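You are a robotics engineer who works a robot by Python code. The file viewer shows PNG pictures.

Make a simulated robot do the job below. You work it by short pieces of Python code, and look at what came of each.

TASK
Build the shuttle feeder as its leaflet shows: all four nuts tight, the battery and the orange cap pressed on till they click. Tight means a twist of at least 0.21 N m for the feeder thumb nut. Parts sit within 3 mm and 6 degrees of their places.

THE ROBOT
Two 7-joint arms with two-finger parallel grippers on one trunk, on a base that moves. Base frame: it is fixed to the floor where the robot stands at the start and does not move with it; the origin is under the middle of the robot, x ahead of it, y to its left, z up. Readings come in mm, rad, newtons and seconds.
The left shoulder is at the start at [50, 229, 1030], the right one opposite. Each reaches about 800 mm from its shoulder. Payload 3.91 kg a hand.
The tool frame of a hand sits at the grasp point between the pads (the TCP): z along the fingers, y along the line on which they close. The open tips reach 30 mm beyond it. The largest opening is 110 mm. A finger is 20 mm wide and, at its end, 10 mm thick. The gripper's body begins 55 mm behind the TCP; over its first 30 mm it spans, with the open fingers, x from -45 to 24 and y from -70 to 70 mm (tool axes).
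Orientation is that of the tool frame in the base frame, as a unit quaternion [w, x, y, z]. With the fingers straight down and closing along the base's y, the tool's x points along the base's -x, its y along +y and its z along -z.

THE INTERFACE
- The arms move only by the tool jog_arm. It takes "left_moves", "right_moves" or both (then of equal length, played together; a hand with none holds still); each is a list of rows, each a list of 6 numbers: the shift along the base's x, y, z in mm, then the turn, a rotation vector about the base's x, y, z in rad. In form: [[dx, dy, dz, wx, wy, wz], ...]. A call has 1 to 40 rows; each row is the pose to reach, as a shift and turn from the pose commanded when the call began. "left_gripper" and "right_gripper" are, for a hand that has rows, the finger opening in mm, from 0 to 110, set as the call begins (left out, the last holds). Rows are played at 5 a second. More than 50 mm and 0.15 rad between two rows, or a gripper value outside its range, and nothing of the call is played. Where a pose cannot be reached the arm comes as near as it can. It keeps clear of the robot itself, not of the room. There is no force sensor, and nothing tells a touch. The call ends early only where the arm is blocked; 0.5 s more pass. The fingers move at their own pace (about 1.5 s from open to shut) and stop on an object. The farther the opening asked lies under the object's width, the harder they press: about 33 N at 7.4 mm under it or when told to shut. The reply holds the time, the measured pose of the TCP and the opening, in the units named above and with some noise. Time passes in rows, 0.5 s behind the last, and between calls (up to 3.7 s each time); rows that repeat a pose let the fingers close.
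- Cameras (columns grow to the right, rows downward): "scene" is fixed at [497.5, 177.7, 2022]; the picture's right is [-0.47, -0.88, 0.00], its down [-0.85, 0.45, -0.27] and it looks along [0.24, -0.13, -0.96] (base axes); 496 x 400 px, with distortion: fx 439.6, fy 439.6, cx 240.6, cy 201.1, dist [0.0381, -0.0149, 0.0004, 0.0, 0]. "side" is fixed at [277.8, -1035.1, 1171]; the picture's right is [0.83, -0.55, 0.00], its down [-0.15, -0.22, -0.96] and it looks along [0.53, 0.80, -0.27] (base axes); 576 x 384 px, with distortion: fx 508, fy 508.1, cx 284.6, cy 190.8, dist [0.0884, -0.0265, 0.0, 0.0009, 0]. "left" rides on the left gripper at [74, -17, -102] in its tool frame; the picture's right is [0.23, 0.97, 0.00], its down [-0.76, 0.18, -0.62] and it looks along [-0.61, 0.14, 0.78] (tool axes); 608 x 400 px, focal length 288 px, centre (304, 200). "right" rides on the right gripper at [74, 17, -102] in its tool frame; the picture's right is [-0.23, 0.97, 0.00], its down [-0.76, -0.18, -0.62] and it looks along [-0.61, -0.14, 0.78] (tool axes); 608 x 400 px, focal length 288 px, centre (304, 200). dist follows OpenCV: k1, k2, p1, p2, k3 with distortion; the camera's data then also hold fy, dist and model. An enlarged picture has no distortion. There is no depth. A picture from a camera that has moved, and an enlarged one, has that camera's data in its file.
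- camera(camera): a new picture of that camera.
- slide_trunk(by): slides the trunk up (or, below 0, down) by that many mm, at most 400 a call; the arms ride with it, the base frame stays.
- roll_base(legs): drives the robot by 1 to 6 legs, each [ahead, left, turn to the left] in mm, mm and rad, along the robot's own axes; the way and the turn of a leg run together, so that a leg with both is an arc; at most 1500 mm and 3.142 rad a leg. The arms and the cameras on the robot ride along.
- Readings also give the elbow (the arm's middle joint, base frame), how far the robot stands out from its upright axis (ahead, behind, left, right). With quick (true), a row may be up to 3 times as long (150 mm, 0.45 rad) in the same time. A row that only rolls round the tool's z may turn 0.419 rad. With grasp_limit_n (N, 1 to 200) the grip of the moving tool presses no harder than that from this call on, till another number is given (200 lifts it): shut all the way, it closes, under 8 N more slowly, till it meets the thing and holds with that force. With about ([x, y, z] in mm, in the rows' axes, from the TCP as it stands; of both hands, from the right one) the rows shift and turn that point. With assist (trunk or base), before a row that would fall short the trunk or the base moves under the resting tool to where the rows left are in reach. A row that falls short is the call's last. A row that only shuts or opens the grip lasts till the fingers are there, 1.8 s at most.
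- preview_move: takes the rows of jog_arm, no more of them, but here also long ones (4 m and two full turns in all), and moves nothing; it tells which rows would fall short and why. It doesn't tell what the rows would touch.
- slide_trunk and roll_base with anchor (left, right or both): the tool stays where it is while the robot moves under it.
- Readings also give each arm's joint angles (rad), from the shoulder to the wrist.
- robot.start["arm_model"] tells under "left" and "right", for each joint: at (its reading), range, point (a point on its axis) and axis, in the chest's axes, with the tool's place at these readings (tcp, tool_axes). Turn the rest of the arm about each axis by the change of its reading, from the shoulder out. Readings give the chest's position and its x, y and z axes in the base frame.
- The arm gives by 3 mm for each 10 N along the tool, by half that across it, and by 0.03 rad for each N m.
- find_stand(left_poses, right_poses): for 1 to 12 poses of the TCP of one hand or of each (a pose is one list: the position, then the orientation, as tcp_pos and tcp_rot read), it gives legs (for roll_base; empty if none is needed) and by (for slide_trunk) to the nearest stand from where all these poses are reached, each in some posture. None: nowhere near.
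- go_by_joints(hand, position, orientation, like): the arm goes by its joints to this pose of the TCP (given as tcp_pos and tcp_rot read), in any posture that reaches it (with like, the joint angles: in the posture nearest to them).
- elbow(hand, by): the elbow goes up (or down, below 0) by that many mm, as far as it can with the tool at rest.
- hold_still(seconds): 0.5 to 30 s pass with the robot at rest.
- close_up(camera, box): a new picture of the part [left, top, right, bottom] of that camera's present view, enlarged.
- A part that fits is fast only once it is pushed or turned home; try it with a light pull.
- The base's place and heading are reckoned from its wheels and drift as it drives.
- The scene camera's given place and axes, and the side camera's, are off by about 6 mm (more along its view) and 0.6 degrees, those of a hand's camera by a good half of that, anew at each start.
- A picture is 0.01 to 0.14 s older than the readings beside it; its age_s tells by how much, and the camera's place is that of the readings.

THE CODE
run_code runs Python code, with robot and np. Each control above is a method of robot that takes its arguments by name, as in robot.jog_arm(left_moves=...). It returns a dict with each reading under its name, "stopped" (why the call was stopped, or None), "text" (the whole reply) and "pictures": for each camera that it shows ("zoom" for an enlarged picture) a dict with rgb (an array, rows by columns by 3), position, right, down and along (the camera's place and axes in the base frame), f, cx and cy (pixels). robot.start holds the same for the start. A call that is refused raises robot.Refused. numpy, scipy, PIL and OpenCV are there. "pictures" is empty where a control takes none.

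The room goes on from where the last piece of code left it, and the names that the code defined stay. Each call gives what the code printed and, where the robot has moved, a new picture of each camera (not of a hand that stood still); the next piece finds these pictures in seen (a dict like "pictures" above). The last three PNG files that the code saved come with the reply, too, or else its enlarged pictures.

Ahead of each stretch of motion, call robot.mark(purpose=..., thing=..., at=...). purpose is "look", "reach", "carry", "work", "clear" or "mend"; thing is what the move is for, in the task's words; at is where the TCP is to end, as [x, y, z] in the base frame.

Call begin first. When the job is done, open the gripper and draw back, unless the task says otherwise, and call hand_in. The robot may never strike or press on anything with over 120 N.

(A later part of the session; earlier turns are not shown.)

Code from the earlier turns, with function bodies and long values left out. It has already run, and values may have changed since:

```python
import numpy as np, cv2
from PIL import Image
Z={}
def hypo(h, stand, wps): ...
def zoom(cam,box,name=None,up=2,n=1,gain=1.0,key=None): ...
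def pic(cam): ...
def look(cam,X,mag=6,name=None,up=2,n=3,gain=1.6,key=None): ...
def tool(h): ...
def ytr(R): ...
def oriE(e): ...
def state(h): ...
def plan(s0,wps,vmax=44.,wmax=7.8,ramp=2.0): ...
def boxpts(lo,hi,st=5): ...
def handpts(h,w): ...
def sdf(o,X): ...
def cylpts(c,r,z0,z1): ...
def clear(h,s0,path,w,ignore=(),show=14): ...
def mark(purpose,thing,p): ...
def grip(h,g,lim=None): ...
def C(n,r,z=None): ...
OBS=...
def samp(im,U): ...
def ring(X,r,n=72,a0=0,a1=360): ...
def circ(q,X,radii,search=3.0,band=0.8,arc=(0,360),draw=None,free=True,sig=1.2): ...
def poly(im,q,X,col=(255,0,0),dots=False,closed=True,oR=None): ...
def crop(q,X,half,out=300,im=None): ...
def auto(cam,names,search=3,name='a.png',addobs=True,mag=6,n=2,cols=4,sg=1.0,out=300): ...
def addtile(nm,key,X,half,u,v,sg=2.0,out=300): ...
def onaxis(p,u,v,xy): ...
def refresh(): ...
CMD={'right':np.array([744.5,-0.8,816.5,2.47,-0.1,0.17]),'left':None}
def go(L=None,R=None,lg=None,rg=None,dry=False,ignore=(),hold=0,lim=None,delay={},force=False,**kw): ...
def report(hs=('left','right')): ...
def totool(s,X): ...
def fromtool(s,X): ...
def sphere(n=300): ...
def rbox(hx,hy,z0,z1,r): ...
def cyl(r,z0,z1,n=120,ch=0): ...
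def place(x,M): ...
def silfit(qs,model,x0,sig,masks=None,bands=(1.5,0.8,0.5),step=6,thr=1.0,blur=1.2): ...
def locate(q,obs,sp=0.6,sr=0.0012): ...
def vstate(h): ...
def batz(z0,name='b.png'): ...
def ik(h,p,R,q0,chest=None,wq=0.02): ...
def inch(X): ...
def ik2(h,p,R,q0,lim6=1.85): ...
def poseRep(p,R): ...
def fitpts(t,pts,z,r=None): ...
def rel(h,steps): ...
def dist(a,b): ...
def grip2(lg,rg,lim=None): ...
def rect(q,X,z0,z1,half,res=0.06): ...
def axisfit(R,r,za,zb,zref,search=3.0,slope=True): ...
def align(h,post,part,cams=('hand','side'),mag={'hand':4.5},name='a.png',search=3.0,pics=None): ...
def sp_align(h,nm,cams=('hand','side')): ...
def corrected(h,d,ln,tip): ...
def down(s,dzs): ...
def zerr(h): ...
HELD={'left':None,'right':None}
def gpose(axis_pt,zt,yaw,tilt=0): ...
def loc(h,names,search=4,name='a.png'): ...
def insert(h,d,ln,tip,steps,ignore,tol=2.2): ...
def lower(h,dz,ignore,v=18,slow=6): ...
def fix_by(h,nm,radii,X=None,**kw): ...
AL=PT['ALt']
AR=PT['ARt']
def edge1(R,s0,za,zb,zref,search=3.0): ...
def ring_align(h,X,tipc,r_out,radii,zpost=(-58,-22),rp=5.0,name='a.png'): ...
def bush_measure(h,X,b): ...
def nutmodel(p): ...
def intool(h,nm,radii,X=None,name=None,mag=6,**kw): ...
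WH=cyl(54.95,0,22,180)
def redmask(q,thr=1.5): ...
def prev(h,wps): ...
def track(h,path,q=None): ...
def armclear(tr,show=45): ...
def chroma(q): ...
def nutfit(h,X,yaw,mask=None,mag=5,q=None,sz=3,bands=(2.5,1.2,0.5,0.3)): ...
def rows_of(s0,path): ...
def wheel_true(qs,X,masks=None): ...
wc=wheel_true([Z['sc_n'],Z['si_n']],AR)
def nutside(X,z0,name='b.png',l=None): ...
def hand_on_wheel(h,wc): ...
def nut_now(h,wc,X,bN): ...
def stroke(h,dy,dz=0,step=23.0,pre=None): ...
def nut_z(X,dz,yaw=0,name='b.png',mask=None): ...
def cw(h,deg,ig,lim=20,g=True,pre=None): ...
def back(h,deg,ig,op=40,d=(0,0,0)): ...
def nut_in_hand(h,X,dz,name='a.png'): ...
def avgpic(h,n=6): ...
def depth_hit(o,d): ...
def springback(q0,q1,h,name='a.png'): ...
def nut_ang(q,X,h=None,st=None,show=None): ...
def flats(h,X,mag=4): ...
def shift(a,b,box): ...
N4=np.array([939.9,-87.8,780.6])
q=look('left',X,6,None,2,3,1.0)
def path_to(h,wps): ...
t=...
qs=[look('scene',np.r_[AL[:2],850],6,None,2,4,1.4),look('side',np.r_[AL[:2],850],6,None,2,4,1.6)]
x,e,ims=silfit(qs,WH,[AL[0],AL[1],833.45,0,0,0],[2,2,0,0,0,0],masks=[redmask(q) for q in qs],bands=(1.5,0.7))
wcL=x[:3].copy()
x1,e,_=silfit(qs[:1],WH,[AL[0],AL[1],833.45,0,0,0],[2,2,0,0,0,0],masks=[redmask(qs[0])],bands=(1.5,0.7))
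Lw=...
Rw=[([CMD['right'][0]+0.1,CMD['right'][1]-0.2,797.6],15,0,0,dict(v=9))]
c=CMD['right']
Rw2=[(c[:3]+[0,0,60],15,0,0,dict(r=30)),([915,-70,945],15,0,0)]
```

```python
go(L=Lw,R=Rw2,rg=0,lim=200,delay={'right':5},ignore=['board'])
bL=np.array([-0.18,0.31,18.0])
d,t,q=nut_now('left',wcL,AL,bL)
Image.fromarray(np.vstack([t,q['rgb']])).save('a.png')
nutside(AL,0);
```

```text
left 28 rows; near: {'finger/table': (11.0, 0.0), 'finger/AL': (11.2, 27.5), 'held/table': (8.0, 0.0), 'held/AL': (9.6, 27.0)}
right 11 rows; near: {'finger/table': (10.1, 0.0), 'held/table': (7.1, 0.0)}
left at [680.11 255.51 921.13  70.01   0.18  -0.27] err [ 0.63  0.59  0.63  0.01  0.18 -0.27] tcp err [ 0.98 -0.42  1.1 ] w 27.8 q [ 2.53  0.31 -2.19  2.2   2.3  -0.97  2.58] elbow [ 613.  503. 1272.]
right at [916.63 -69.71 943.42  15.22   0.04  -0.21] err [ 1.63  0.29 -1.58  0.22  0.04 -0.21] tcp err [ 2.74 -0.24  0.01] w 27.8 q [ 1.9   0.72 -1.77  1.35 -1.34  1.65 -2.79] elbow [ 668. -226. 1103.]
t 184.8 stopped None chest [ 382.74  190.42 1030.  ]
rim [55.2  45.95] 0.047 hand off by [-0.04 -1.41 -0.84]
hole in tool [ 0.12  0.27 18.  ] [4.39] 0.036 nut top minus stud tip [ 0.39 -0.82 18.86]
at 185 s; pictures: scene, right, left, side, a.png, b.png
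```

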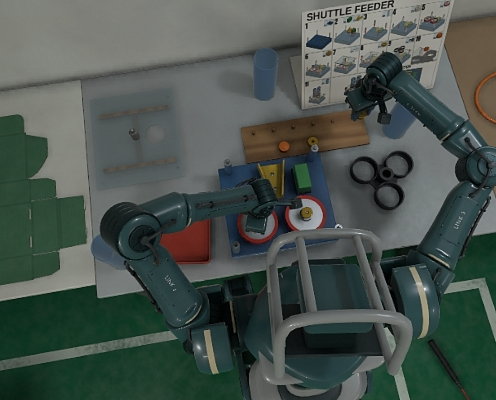

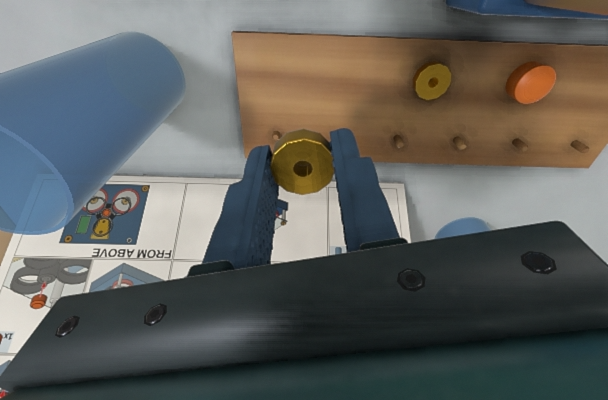

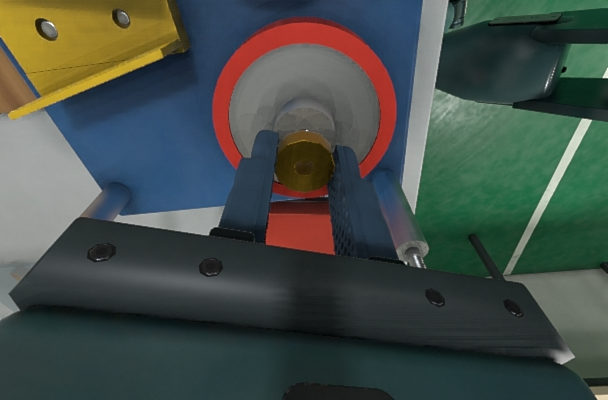

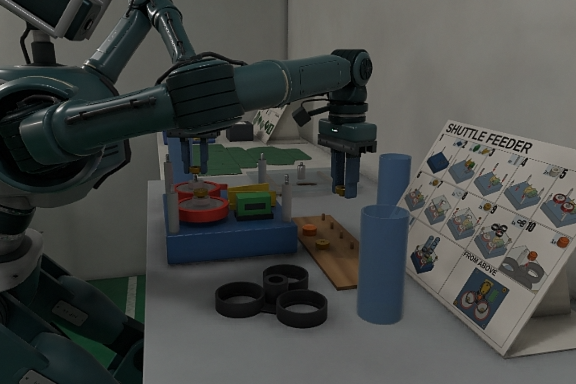

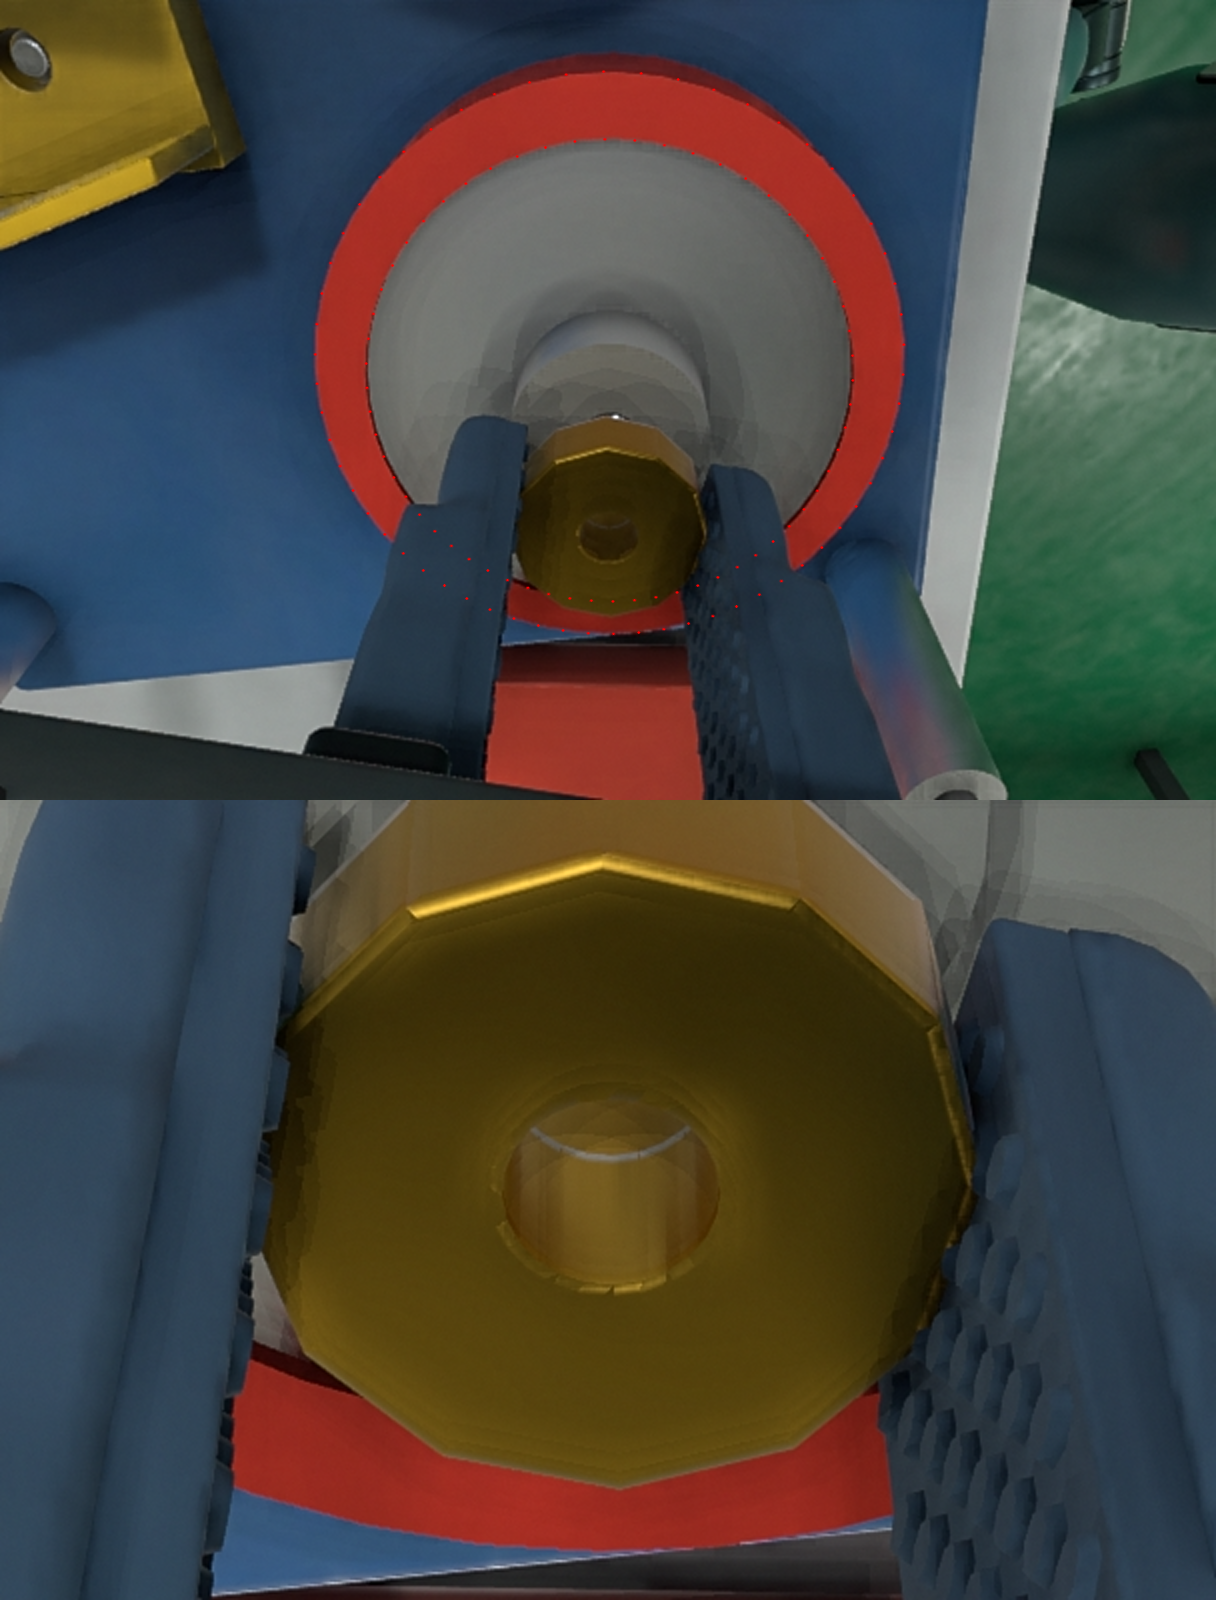

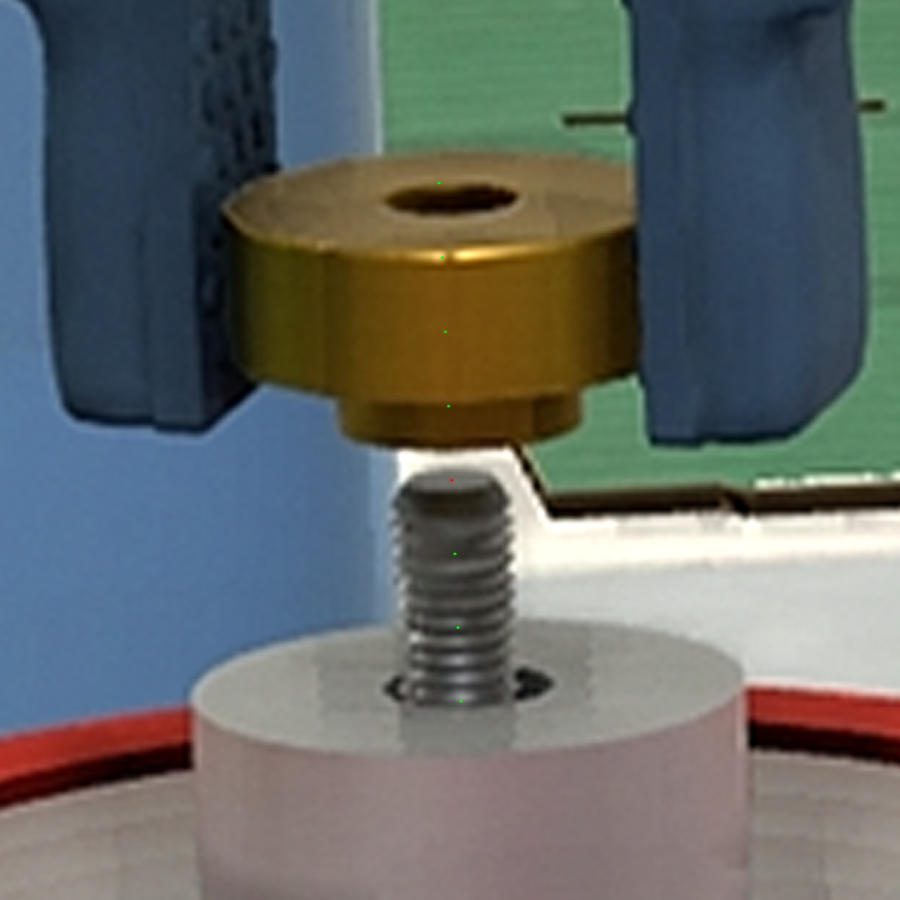

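```python
IGL=['AL','ALw','ALh','ALb']
mark('carry','thumb nut onto the left axle',[AL[0],AL[1],906])
e0=zerr('left'); print(e0)
dx=(-0.7,0.85)
go(L=rel('left',[(*dx,-1),(*dx,-3),(*dx,-5.5),(*dx,-7.5)]),ignore=IGL)
print('held up',zerr('left')-e0)
d,t,q=nut_now('left',wcL,AL,bL)
if d[2]<12.4:
    go(L=rel('left',[(0,0,-2.5),(0,0,-5),(0,0,-(d[2]-6.2+1.8))]),ignore=IGL)
    print('held up',zerr('left')-e0)
    d,t,q=nut_now('left',wcL,AL,bL)
nutside(AL,0);
```

```text
0.8641540538898198
left 4 rows; near: {}
left at [679.81 255.05 913.03  69.82   0.16  -0.17] err [ 1.03 -0.72  0.03 -0.18  0.16 -0.17] tcp err [-0.12 -1.56  1.  ] w 27.8 q [ 2.52  0.3  -2.2   2.21  2.28 -0.95  2.58] elbow [ 616.  498. 1268.]
t 185.9 stopped None chest [ 382.74  190.42 1030.  ]
held up -0.35133514468782323
rim [54.88 45.7 ] 0.04 hand off by [-0.03 -0.4   0.1 ]
hole in tool [-0.18  0.26 18.  ] [4.59] 0.166 nut top minus stud tip [ 0.19  0.02 11.69]
left 3 rows; near: {}
left at [679.56 255.42 907.58  69.83   0.18  -0.08] err [ 0.79 -0.34  1.87 -0.17  0.18 -0.08] tcp err [-0.42  0.56  3.79] w 27.7 q [ 2.51  0.29 -2.21  2.21  2.27 -0.94  2.6 ] elbow [ 617.  496. 1266.]
t 186.6 stopped None chest [ 382.45  190.64 1030.2 ]
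held up 1.967665158196155
rim [54.91 45.72] 0.04 hand off by [-0.06 -0.35  0.02]
hole in tool [ 0.07  0.26 18.  ] [4.38] 0.034 nut top minus stud tip [-0.2   0.22  6.16]
at 187 s; pictures: scene, left, side, b.png
```

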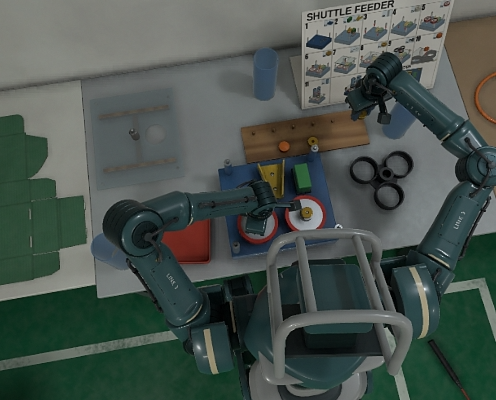

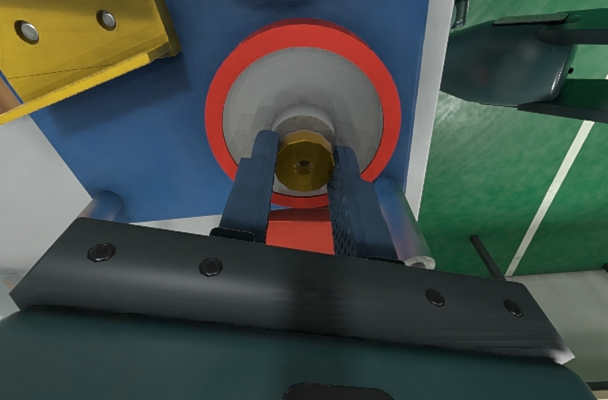

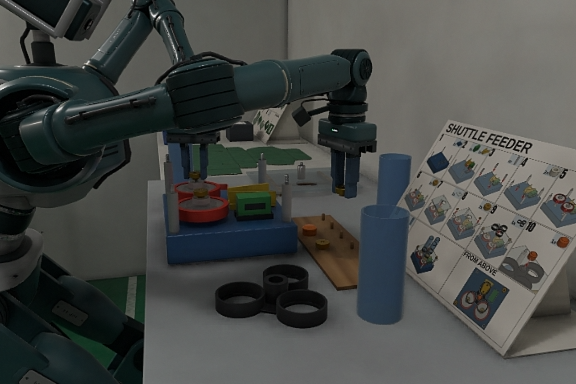

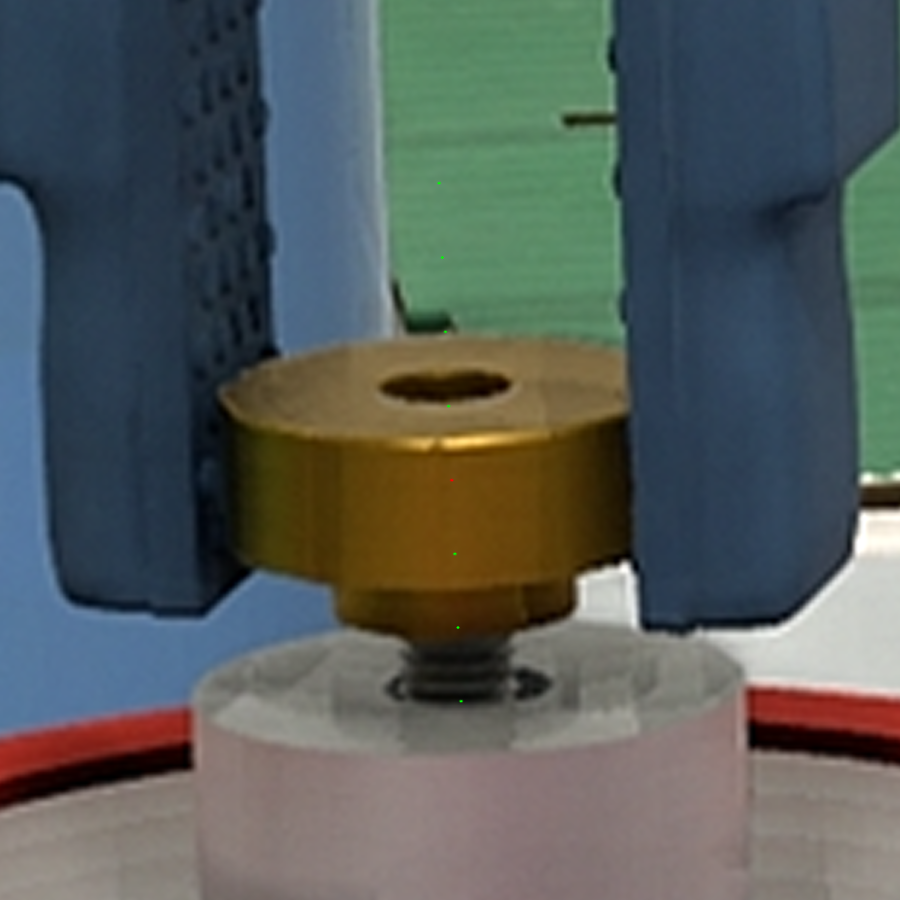

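```python
mark('work','thumb nut on the left axle',[AL[0],AL[1],905])
P=stroke('left',-300,-0.3,step=23.7)
go(L=P,ignore=IGL); print('held up',zerr('left')-e0)
d,t,q=nut_now('left',wcL,AL,bL)
nutside(AL,0);
```

```text
left 13 rows; near: {}
left at [ 678.17  255.98  906.43 -229.62    0.22   -0.12] err [-0.61  0.22  1.02  0.38  0.22 -0.12] tcp err [-0.63  0.27  1.09] w 26.9 q [ 1.87  0.51 -1.6   2.21  1.85 -1.51 -2.32] elbow [ 701.  556. 1110.]
t 189.7 stopped None chest [ 381.56  191.39 1029.1 ]
held up 0.19342456384038087
rim [54.91 45.73] 0.04 hand off by [ 1.27 -1.18  0.  ]
hole in tool [-0.36  0.28 18.  ] [4.4] 0.049 nut top minus stud tip [-0.5   0.05  5.  ]
at 190 s; pictures: scene, left, side, b.png
```

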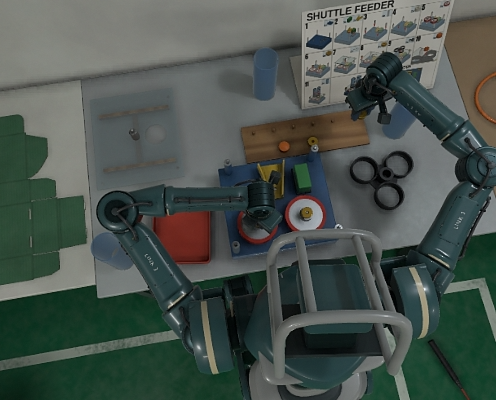

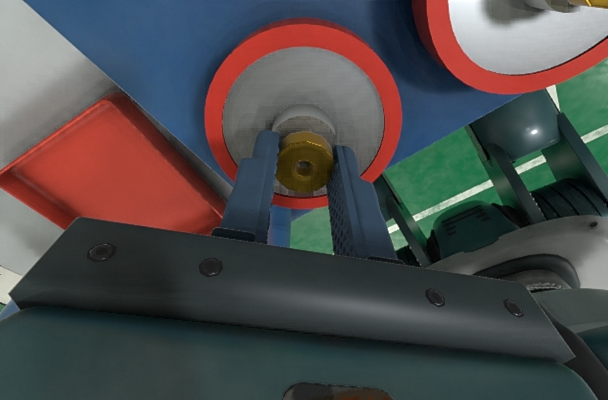

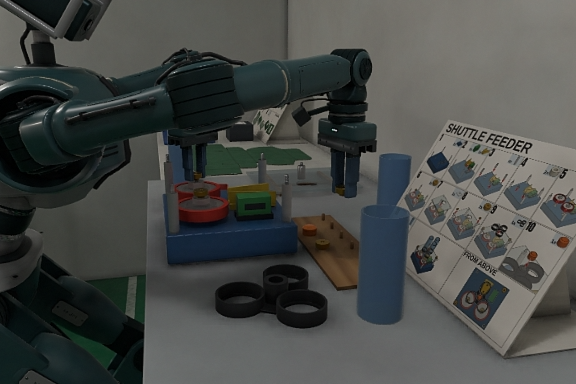

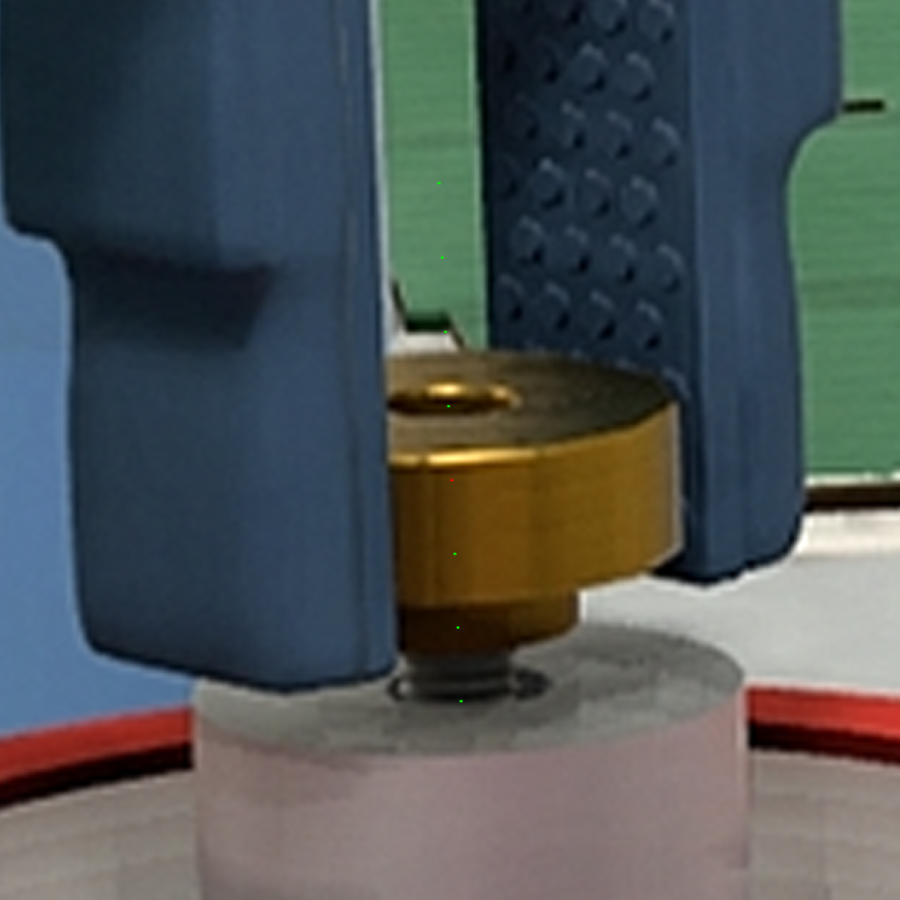

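```python
mark('work','thumb nut on the left axle',[AL[0],AL[1],902])
back('left',300,IGL,d=(0,0,0.5))
for i in range(3):
    cw('left',300,IGL,lim=200); back('left',300,IGL)
x=nut_z(AL,2.0)
xx,b,d,ph=flats('left',AL+[0,0,2.0])
nutside(AL,0);
```

```text
left 14 rows; near: {}
left at [678.79 256.32 905.21  70.28   0.09   0.06] err [ 0.02  0.56 -0.7   0.28  0.09  0.06] tcp err [-0.09 -0.7  -0.01] w 39.8 q [ 2.5   0.3  -2.21  2.21  2.26 -0.94  2.61] elbow [ 621.  496. 1264.]
t 193.2 stopped None chest [ 381.19  190.   1029.7 ]
left 14 rows; near: {}
left at [ 678.72  255.27  903.16 -229.97    0.19    0.12] err [-0.05 -0.49 -1.7   0.03  0.19  0.12] tcp err [-0.15 -0.83  0.63] w 28.6 q [ 1.85  0.51 -1.6   2.21  1.84 -1.51 -2.32] elbow [ 701.  558. 1110.]
t 196.7 stopped None chest [ 380.78  189.97 1029.7 ]
left 14 rows; near: {}
left at [679.95 255.79 904.67  70.39   0.05   0.07] err [ 1.17  0.02 -0.2   0.39  0.05  0.07] tcp err [ 1.68 -0.31  1.23] w 39.8 q [ 2.48  0.31 -2.19  2.21  2.24 -0.95  2.62] elbow [ 626.  498. 1259.]
t 200.2 stopped None chest [ 381.19  190.   1029.3 ]
left 14 rows; near: {}
left at [ 678.67  255.47  903.51 -229.97    0.09    0.03] err [-0.11 -0.29 -0.31  0.03  0.09  0.03] tcp err [-0.54  0.31  0.67] w 28.5 q [ 1.85  0.51 -1.59  2.21  1.84 -1.52 -2.32] elbow [ 702.  551. 1105.]
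t 203.7 stopped None chest [ 382.23  190.99 1029.5 ]
left 14 rows; near: {}
left at [678.68 256.21 902.81  70.11   0.11  -0.03] err [-0.1   0.44 -1.01  0.11  0.11 -0.03] tcp err [0.28 0.37 0.77] w 39.5 q [ 2.46  0.32 -2.18  2.21  2.22 -0.96  2.64] elbow [ 629.  501. 1255.]
t 207.3 stopped None chest [ 382.6   191.75 1029.6 ]
left 14 rows; near: {}
left at [ 678.73  255.11  901.34 -229.97    0.21   -0.04] err [-0.05 -0.66 -1.44  0.03  0.21 -0.04] tcp err [-0.76  0.34  1.12] w 26.8 q [ 1.84  0.51 -1.59  2.21  1.83 -1.52 -2.32] elbow [ 702.  556. 1107.]
t 211.0 stopped None chest [ 382.48  191.49 1029.5 ]
left 14 rows; near: {}
left at [679.77 255.29 901.24  70.31   0.21  -0.01] err [ 0.99 -0.48 -1.54  0.31  0.21 -0.01] tcp err [ 1.14  0.03 -0.58] w 40.1 q [ 2.45  0.33 -2.17  2.21  2.2  -0.97  2.66] elbow [ 633.  503. 1252.]
t 214.4 stopped None chest [ 382.35  192.19 1029.9 ]
   [-0.32  1.01  1.74  0.01] [(70, 0.137)]
   [ 0.04  0.19  1.94 10.13] [(79, 0.112)]
   [  4.27  55.92 -11.61  22.75] [(106, 0.064)]
left nut [678.86 256.99 883.31  82.45] [(160, 0.098)] tool [-1.23  1.44 17.94] flats off by -2.9
corners at (res,deg) [[0.02, 17.75], [0.02, 18.25]]
turn the hand by -7.1 to meet the flats
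at 214 s; pictures: scene, left, side, b.png
```

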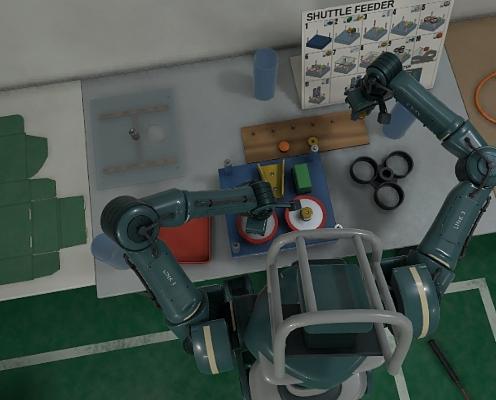

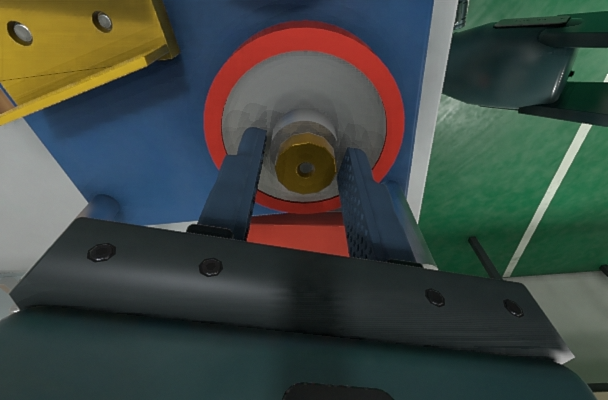

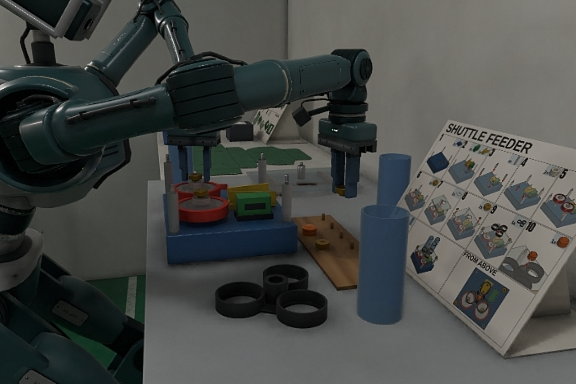

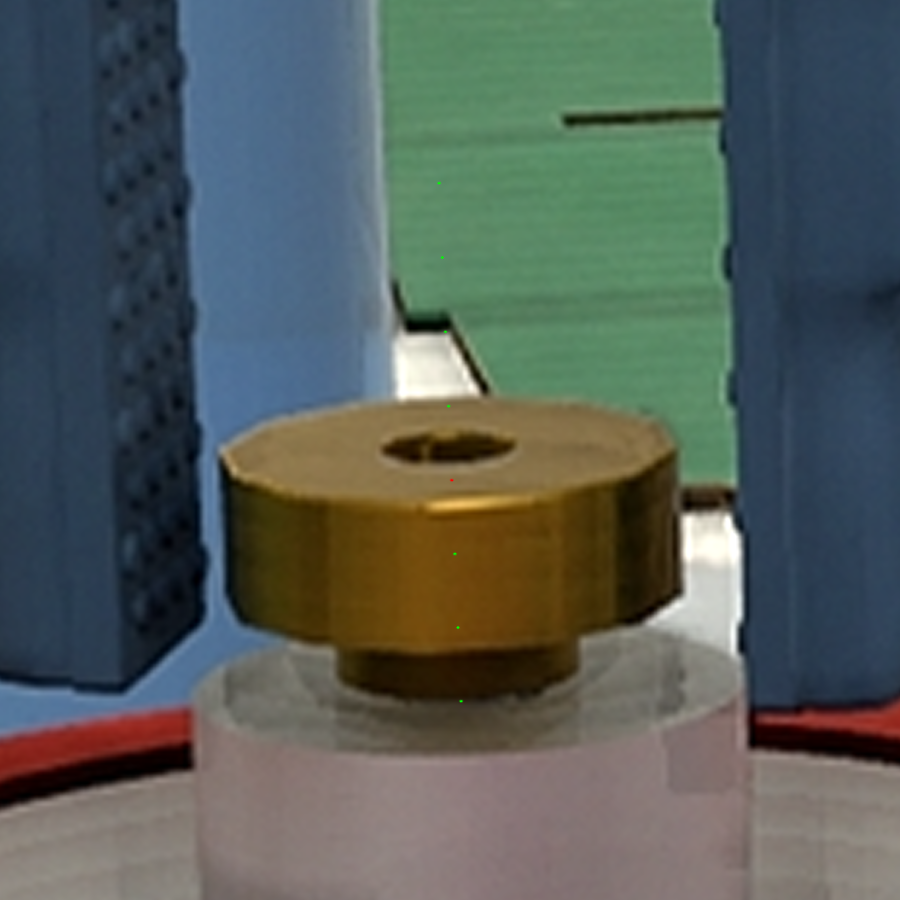

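```python
mark('work','thumb nut on the left axle',[AL[0],AL[1],901])
st=state('left'); dd=fromtool(st,[-0.6,0.7,0])-st[:3]
P=stroke('left',-310,-0.5,step=23.7,pre=(dd[0],dd[1],0)); P=np.vstack([P[:1],P[:1],P])
go(L=P,lg=0,lim=200,ignore=IGL)
qL=avgpic('left')
xx,b,d,ph=flats('left',AL+[0,0,1.2])
x=nut_z(AL,1.2)
Z['nutAL']=nutside(AL,0)
```

```text
left 17 rows; near: {}
left at [ 678.83  255.22  902.38 -239.29    0.     -0.02] err [ 0.51 -1.35  0.1   0.71  0.   -0.02] tcp err [ 0.4  -1.6  -0.28] w 27.3 q [ 1.83  0.51 -1.58  2.22  1.82 -1.53 -2.48] elbow [ 702.  554. 1099.]
t 218.7 stopped None chest [ 383.43  190.87 1029.4 ]
left nut [ 677.75  256.49  883.61 -222.29] [(127, 0.12)] tool [-1.65  0.28 18.76] flats off by 2.0
corners at (res,deg) [[0.02, 24.75], [0.03, 23.5]]
turn the hand by 9.0 to meet the flats
   [-0.72  0.04  1.25  0.01] [(69, 0.139)]
   [-0.29  0.02  1.16  9.99] [(62, 0.116)]
   [-0.73  0.02  1.22 20.  ] [(64, 0.097)]
at 219 s; pictures: scene, left, side, b.png
```

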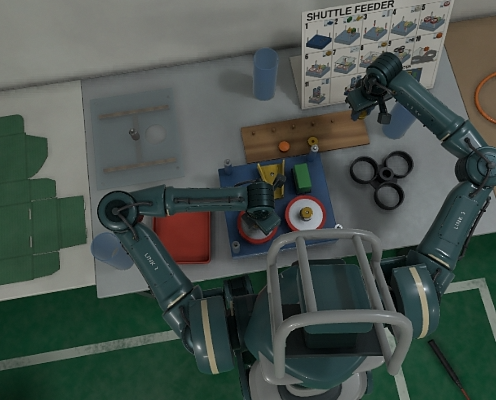

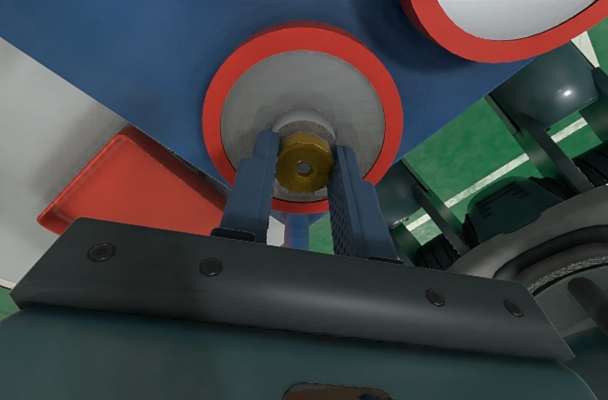

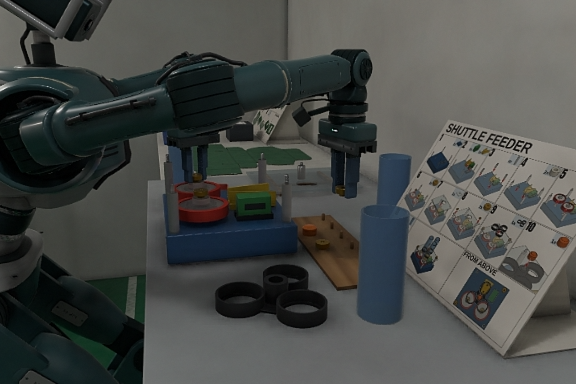

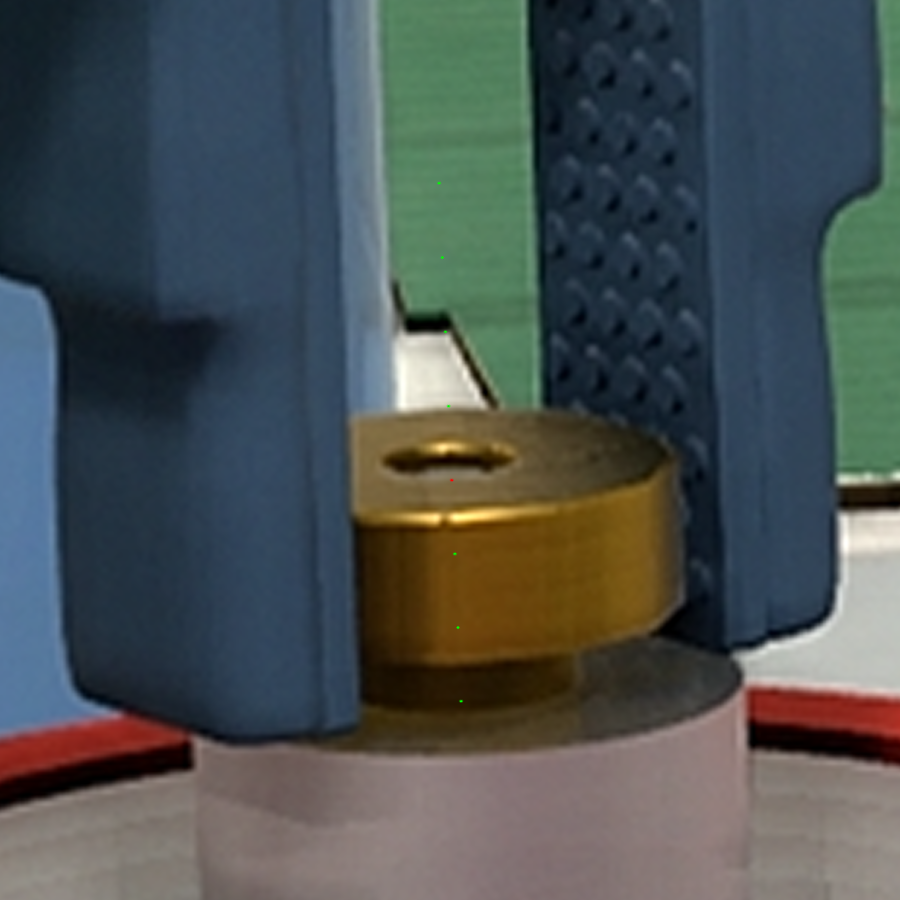

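```python
mark('clear','thumb nut on the left axle',CMD['left'][:3])
grip('left',40); HELD['left']=None; OBS['ALn']=('c',AL[0],AL[1],15,884.7)
qU=avgpic('left'); springback(qL,qU,'left')
xx,b,d,ph=flats('left',AL+[0,0,1.2])
PPc=np.array([1024.5,569.6,777.5])
q=look('scene',PPc,2.4,'a.png',3,6,1.5,key='plate_s')
q2=look('side',PPc,4,'b.png',2,4,1.6)
```

```text
width 40.2 t 219.2 None
hand moved by [0.52 1.17 0.06] turned by deg [ 0.03 -0.01 -0.57] => twist 0.33 N m rms 1.39
left nut [ 677.3   257.81  882.79 -224.66] [(134, 0.123)] tool [-0.88  1.51 18.8 ] flats off by 0.2
corners at (res,deg) [[0.02, 24.25], [0.02, 24.0]]
turn the hand by 8.9 to meet the flats
at 219 s; pictures: scene, left, side, a.png, b.png
```

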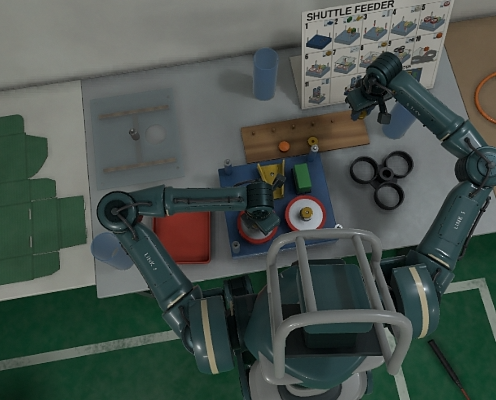

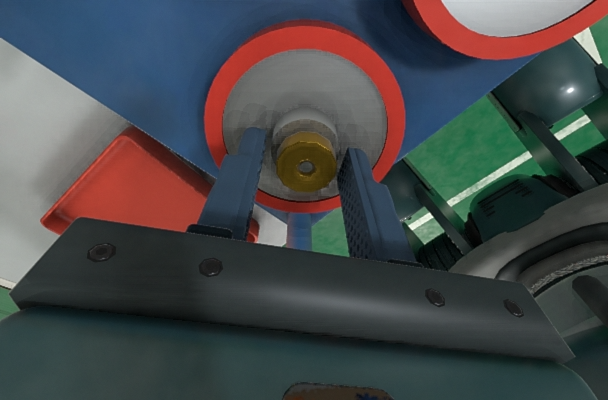

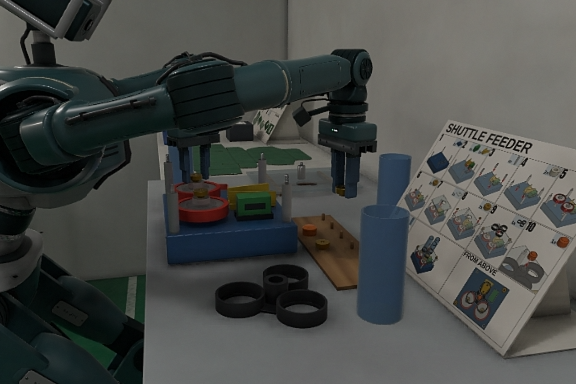

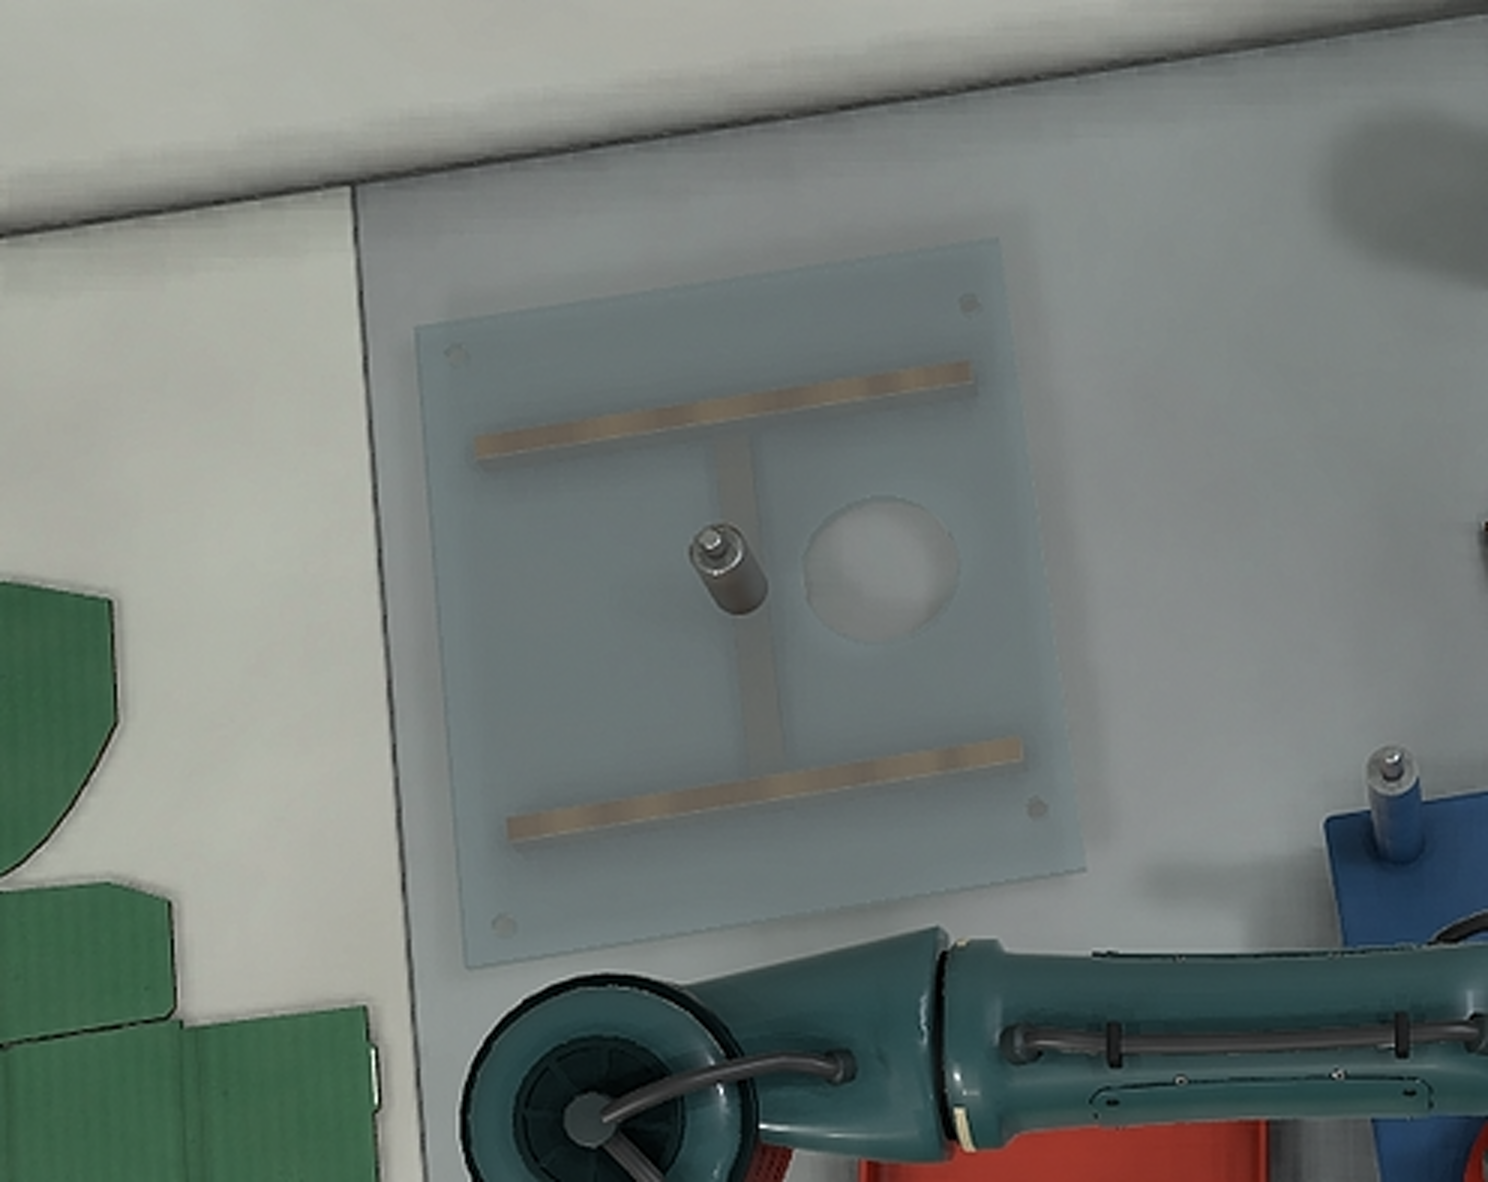

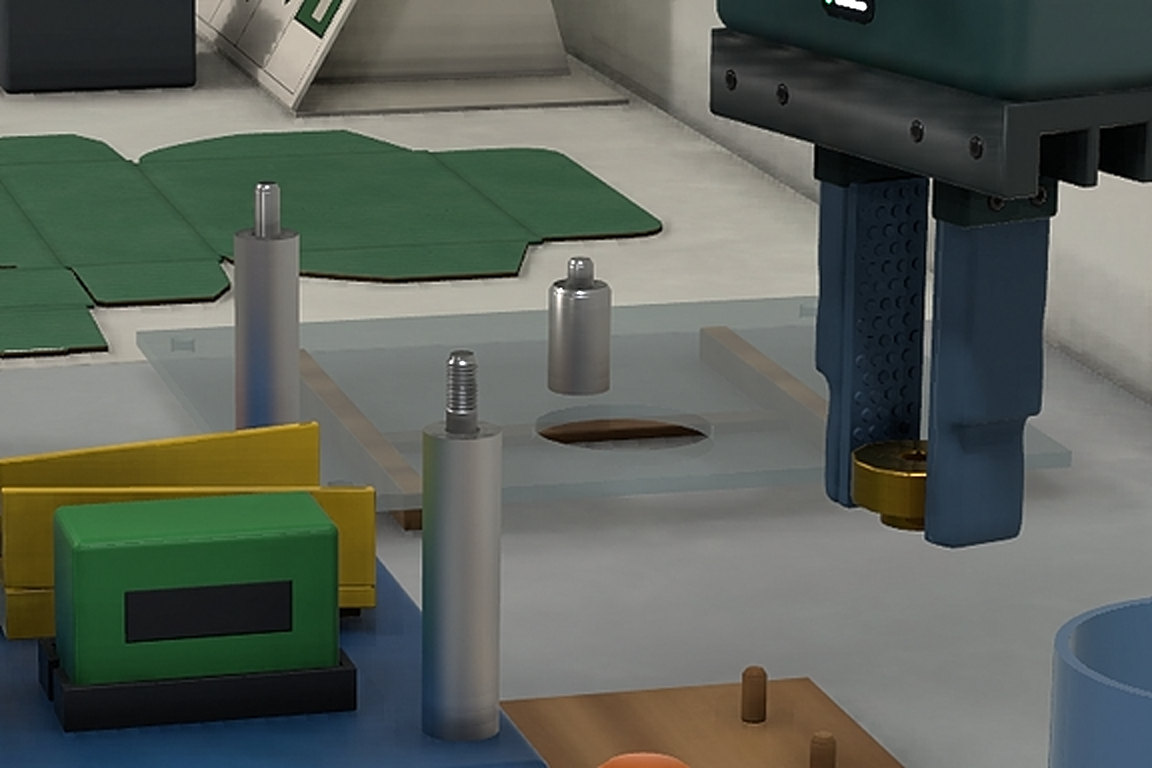

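```python
def blue(q,k=6):
    a=q['rgb'].astype(np.float32); g=(a[...,1]+a[...,2])/2; v=128+k*100*(g-a[...,0])/(g+a[...,0]+1)
    r=dict(q); r['rgb']=np.clip(np.dstack([v]*3),0,255).astype(np.uint8); return r
HL={'FL':(-113,134),'FR':(-113,-134),'BL':(113,120),'BR':(113,-120)}
def plpt(x,uv,dz=0): 
    c,s=np.cos(np.radians(x[3])),np.sin(np.radians(x[3])); return np.array([x[0]+c*uv[0]-s*uv[1],x[1]+s*uv[0]+c*uv[1],x[2]+dz])
x0=[1024.5,569.6,777.5,-90]; tiles=[]; found={}
for k,uv in HL.items():
    X=plpt(x0,uv); q=look('scene',X,6,None,2,8,1.5); c,rr,e,_=circ(blue(q),X-[0,0,0],[4.6],2.5,sig=2.0); found[k]=c; print(k,c-X,rr,round(e,3))
    t=crop(q,X,16,400); poly(t['rgb'],t,ring(c,rr[0],24),dots=True); t2=crop(blue(q),X,16,400); tiles.append(np.vstack([t['rgb'],t2['rgb']]))
Image.fromarray(np.hstack(tiles)).save('a.png')
q=look('scene',PPc+[0,-30,20],6,'b.png',2,6,1.5); print('big',circ(blue(q),plpt(x0,(61,0)),[34.5],3,sig=2.0)[:3])
for zz,r in ((828.4,3.9),(817.4,11)): print(circ(q,np.r_[PPc[:2],zz],[r],2.0)[:3])
q2=look('side',PPc+[0,0,25],6,None,2,4,1.6); t=crop(q2,PPc+[0,0,25],40,900)
for dz in range(-5,56,5): poly(t['rgb'],t,[PPc+[0,0,dz]],(0,255,0) if dz else (255,0,0),dots=True)
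poly(t['rgb'],t,ring(PPc,12,36),dots=True); poly(t['rgb'],t,ring(PPc+[0,0,40],12,36),dots=True)
Image.fromarray(t['rgb']).save('c.png')
```

```text
FL [-0.38 -0.72  0.  ] [4.43] 0.033
FR [-0.35 -0.3   0.  ] [4.44] 0.052
BL [-0.54 -0.47  0.  ] [4.55] 0.039
BR [-0.64  0.01  0.  ] [4.47] 0.047
big (array([1024.35,  509.49,  777.5 ]), array([33.75]), 0.07401885944048137)
(array([1024.13,  569.37,  828.4 ]), array([3.91]), 0.05367475292595625)
(array([1024.75,  569.88,  817.4 ]), array([10.99]), 0.08754997312956023)
at 219 s; pictures: a.png, b.png, c.png
```

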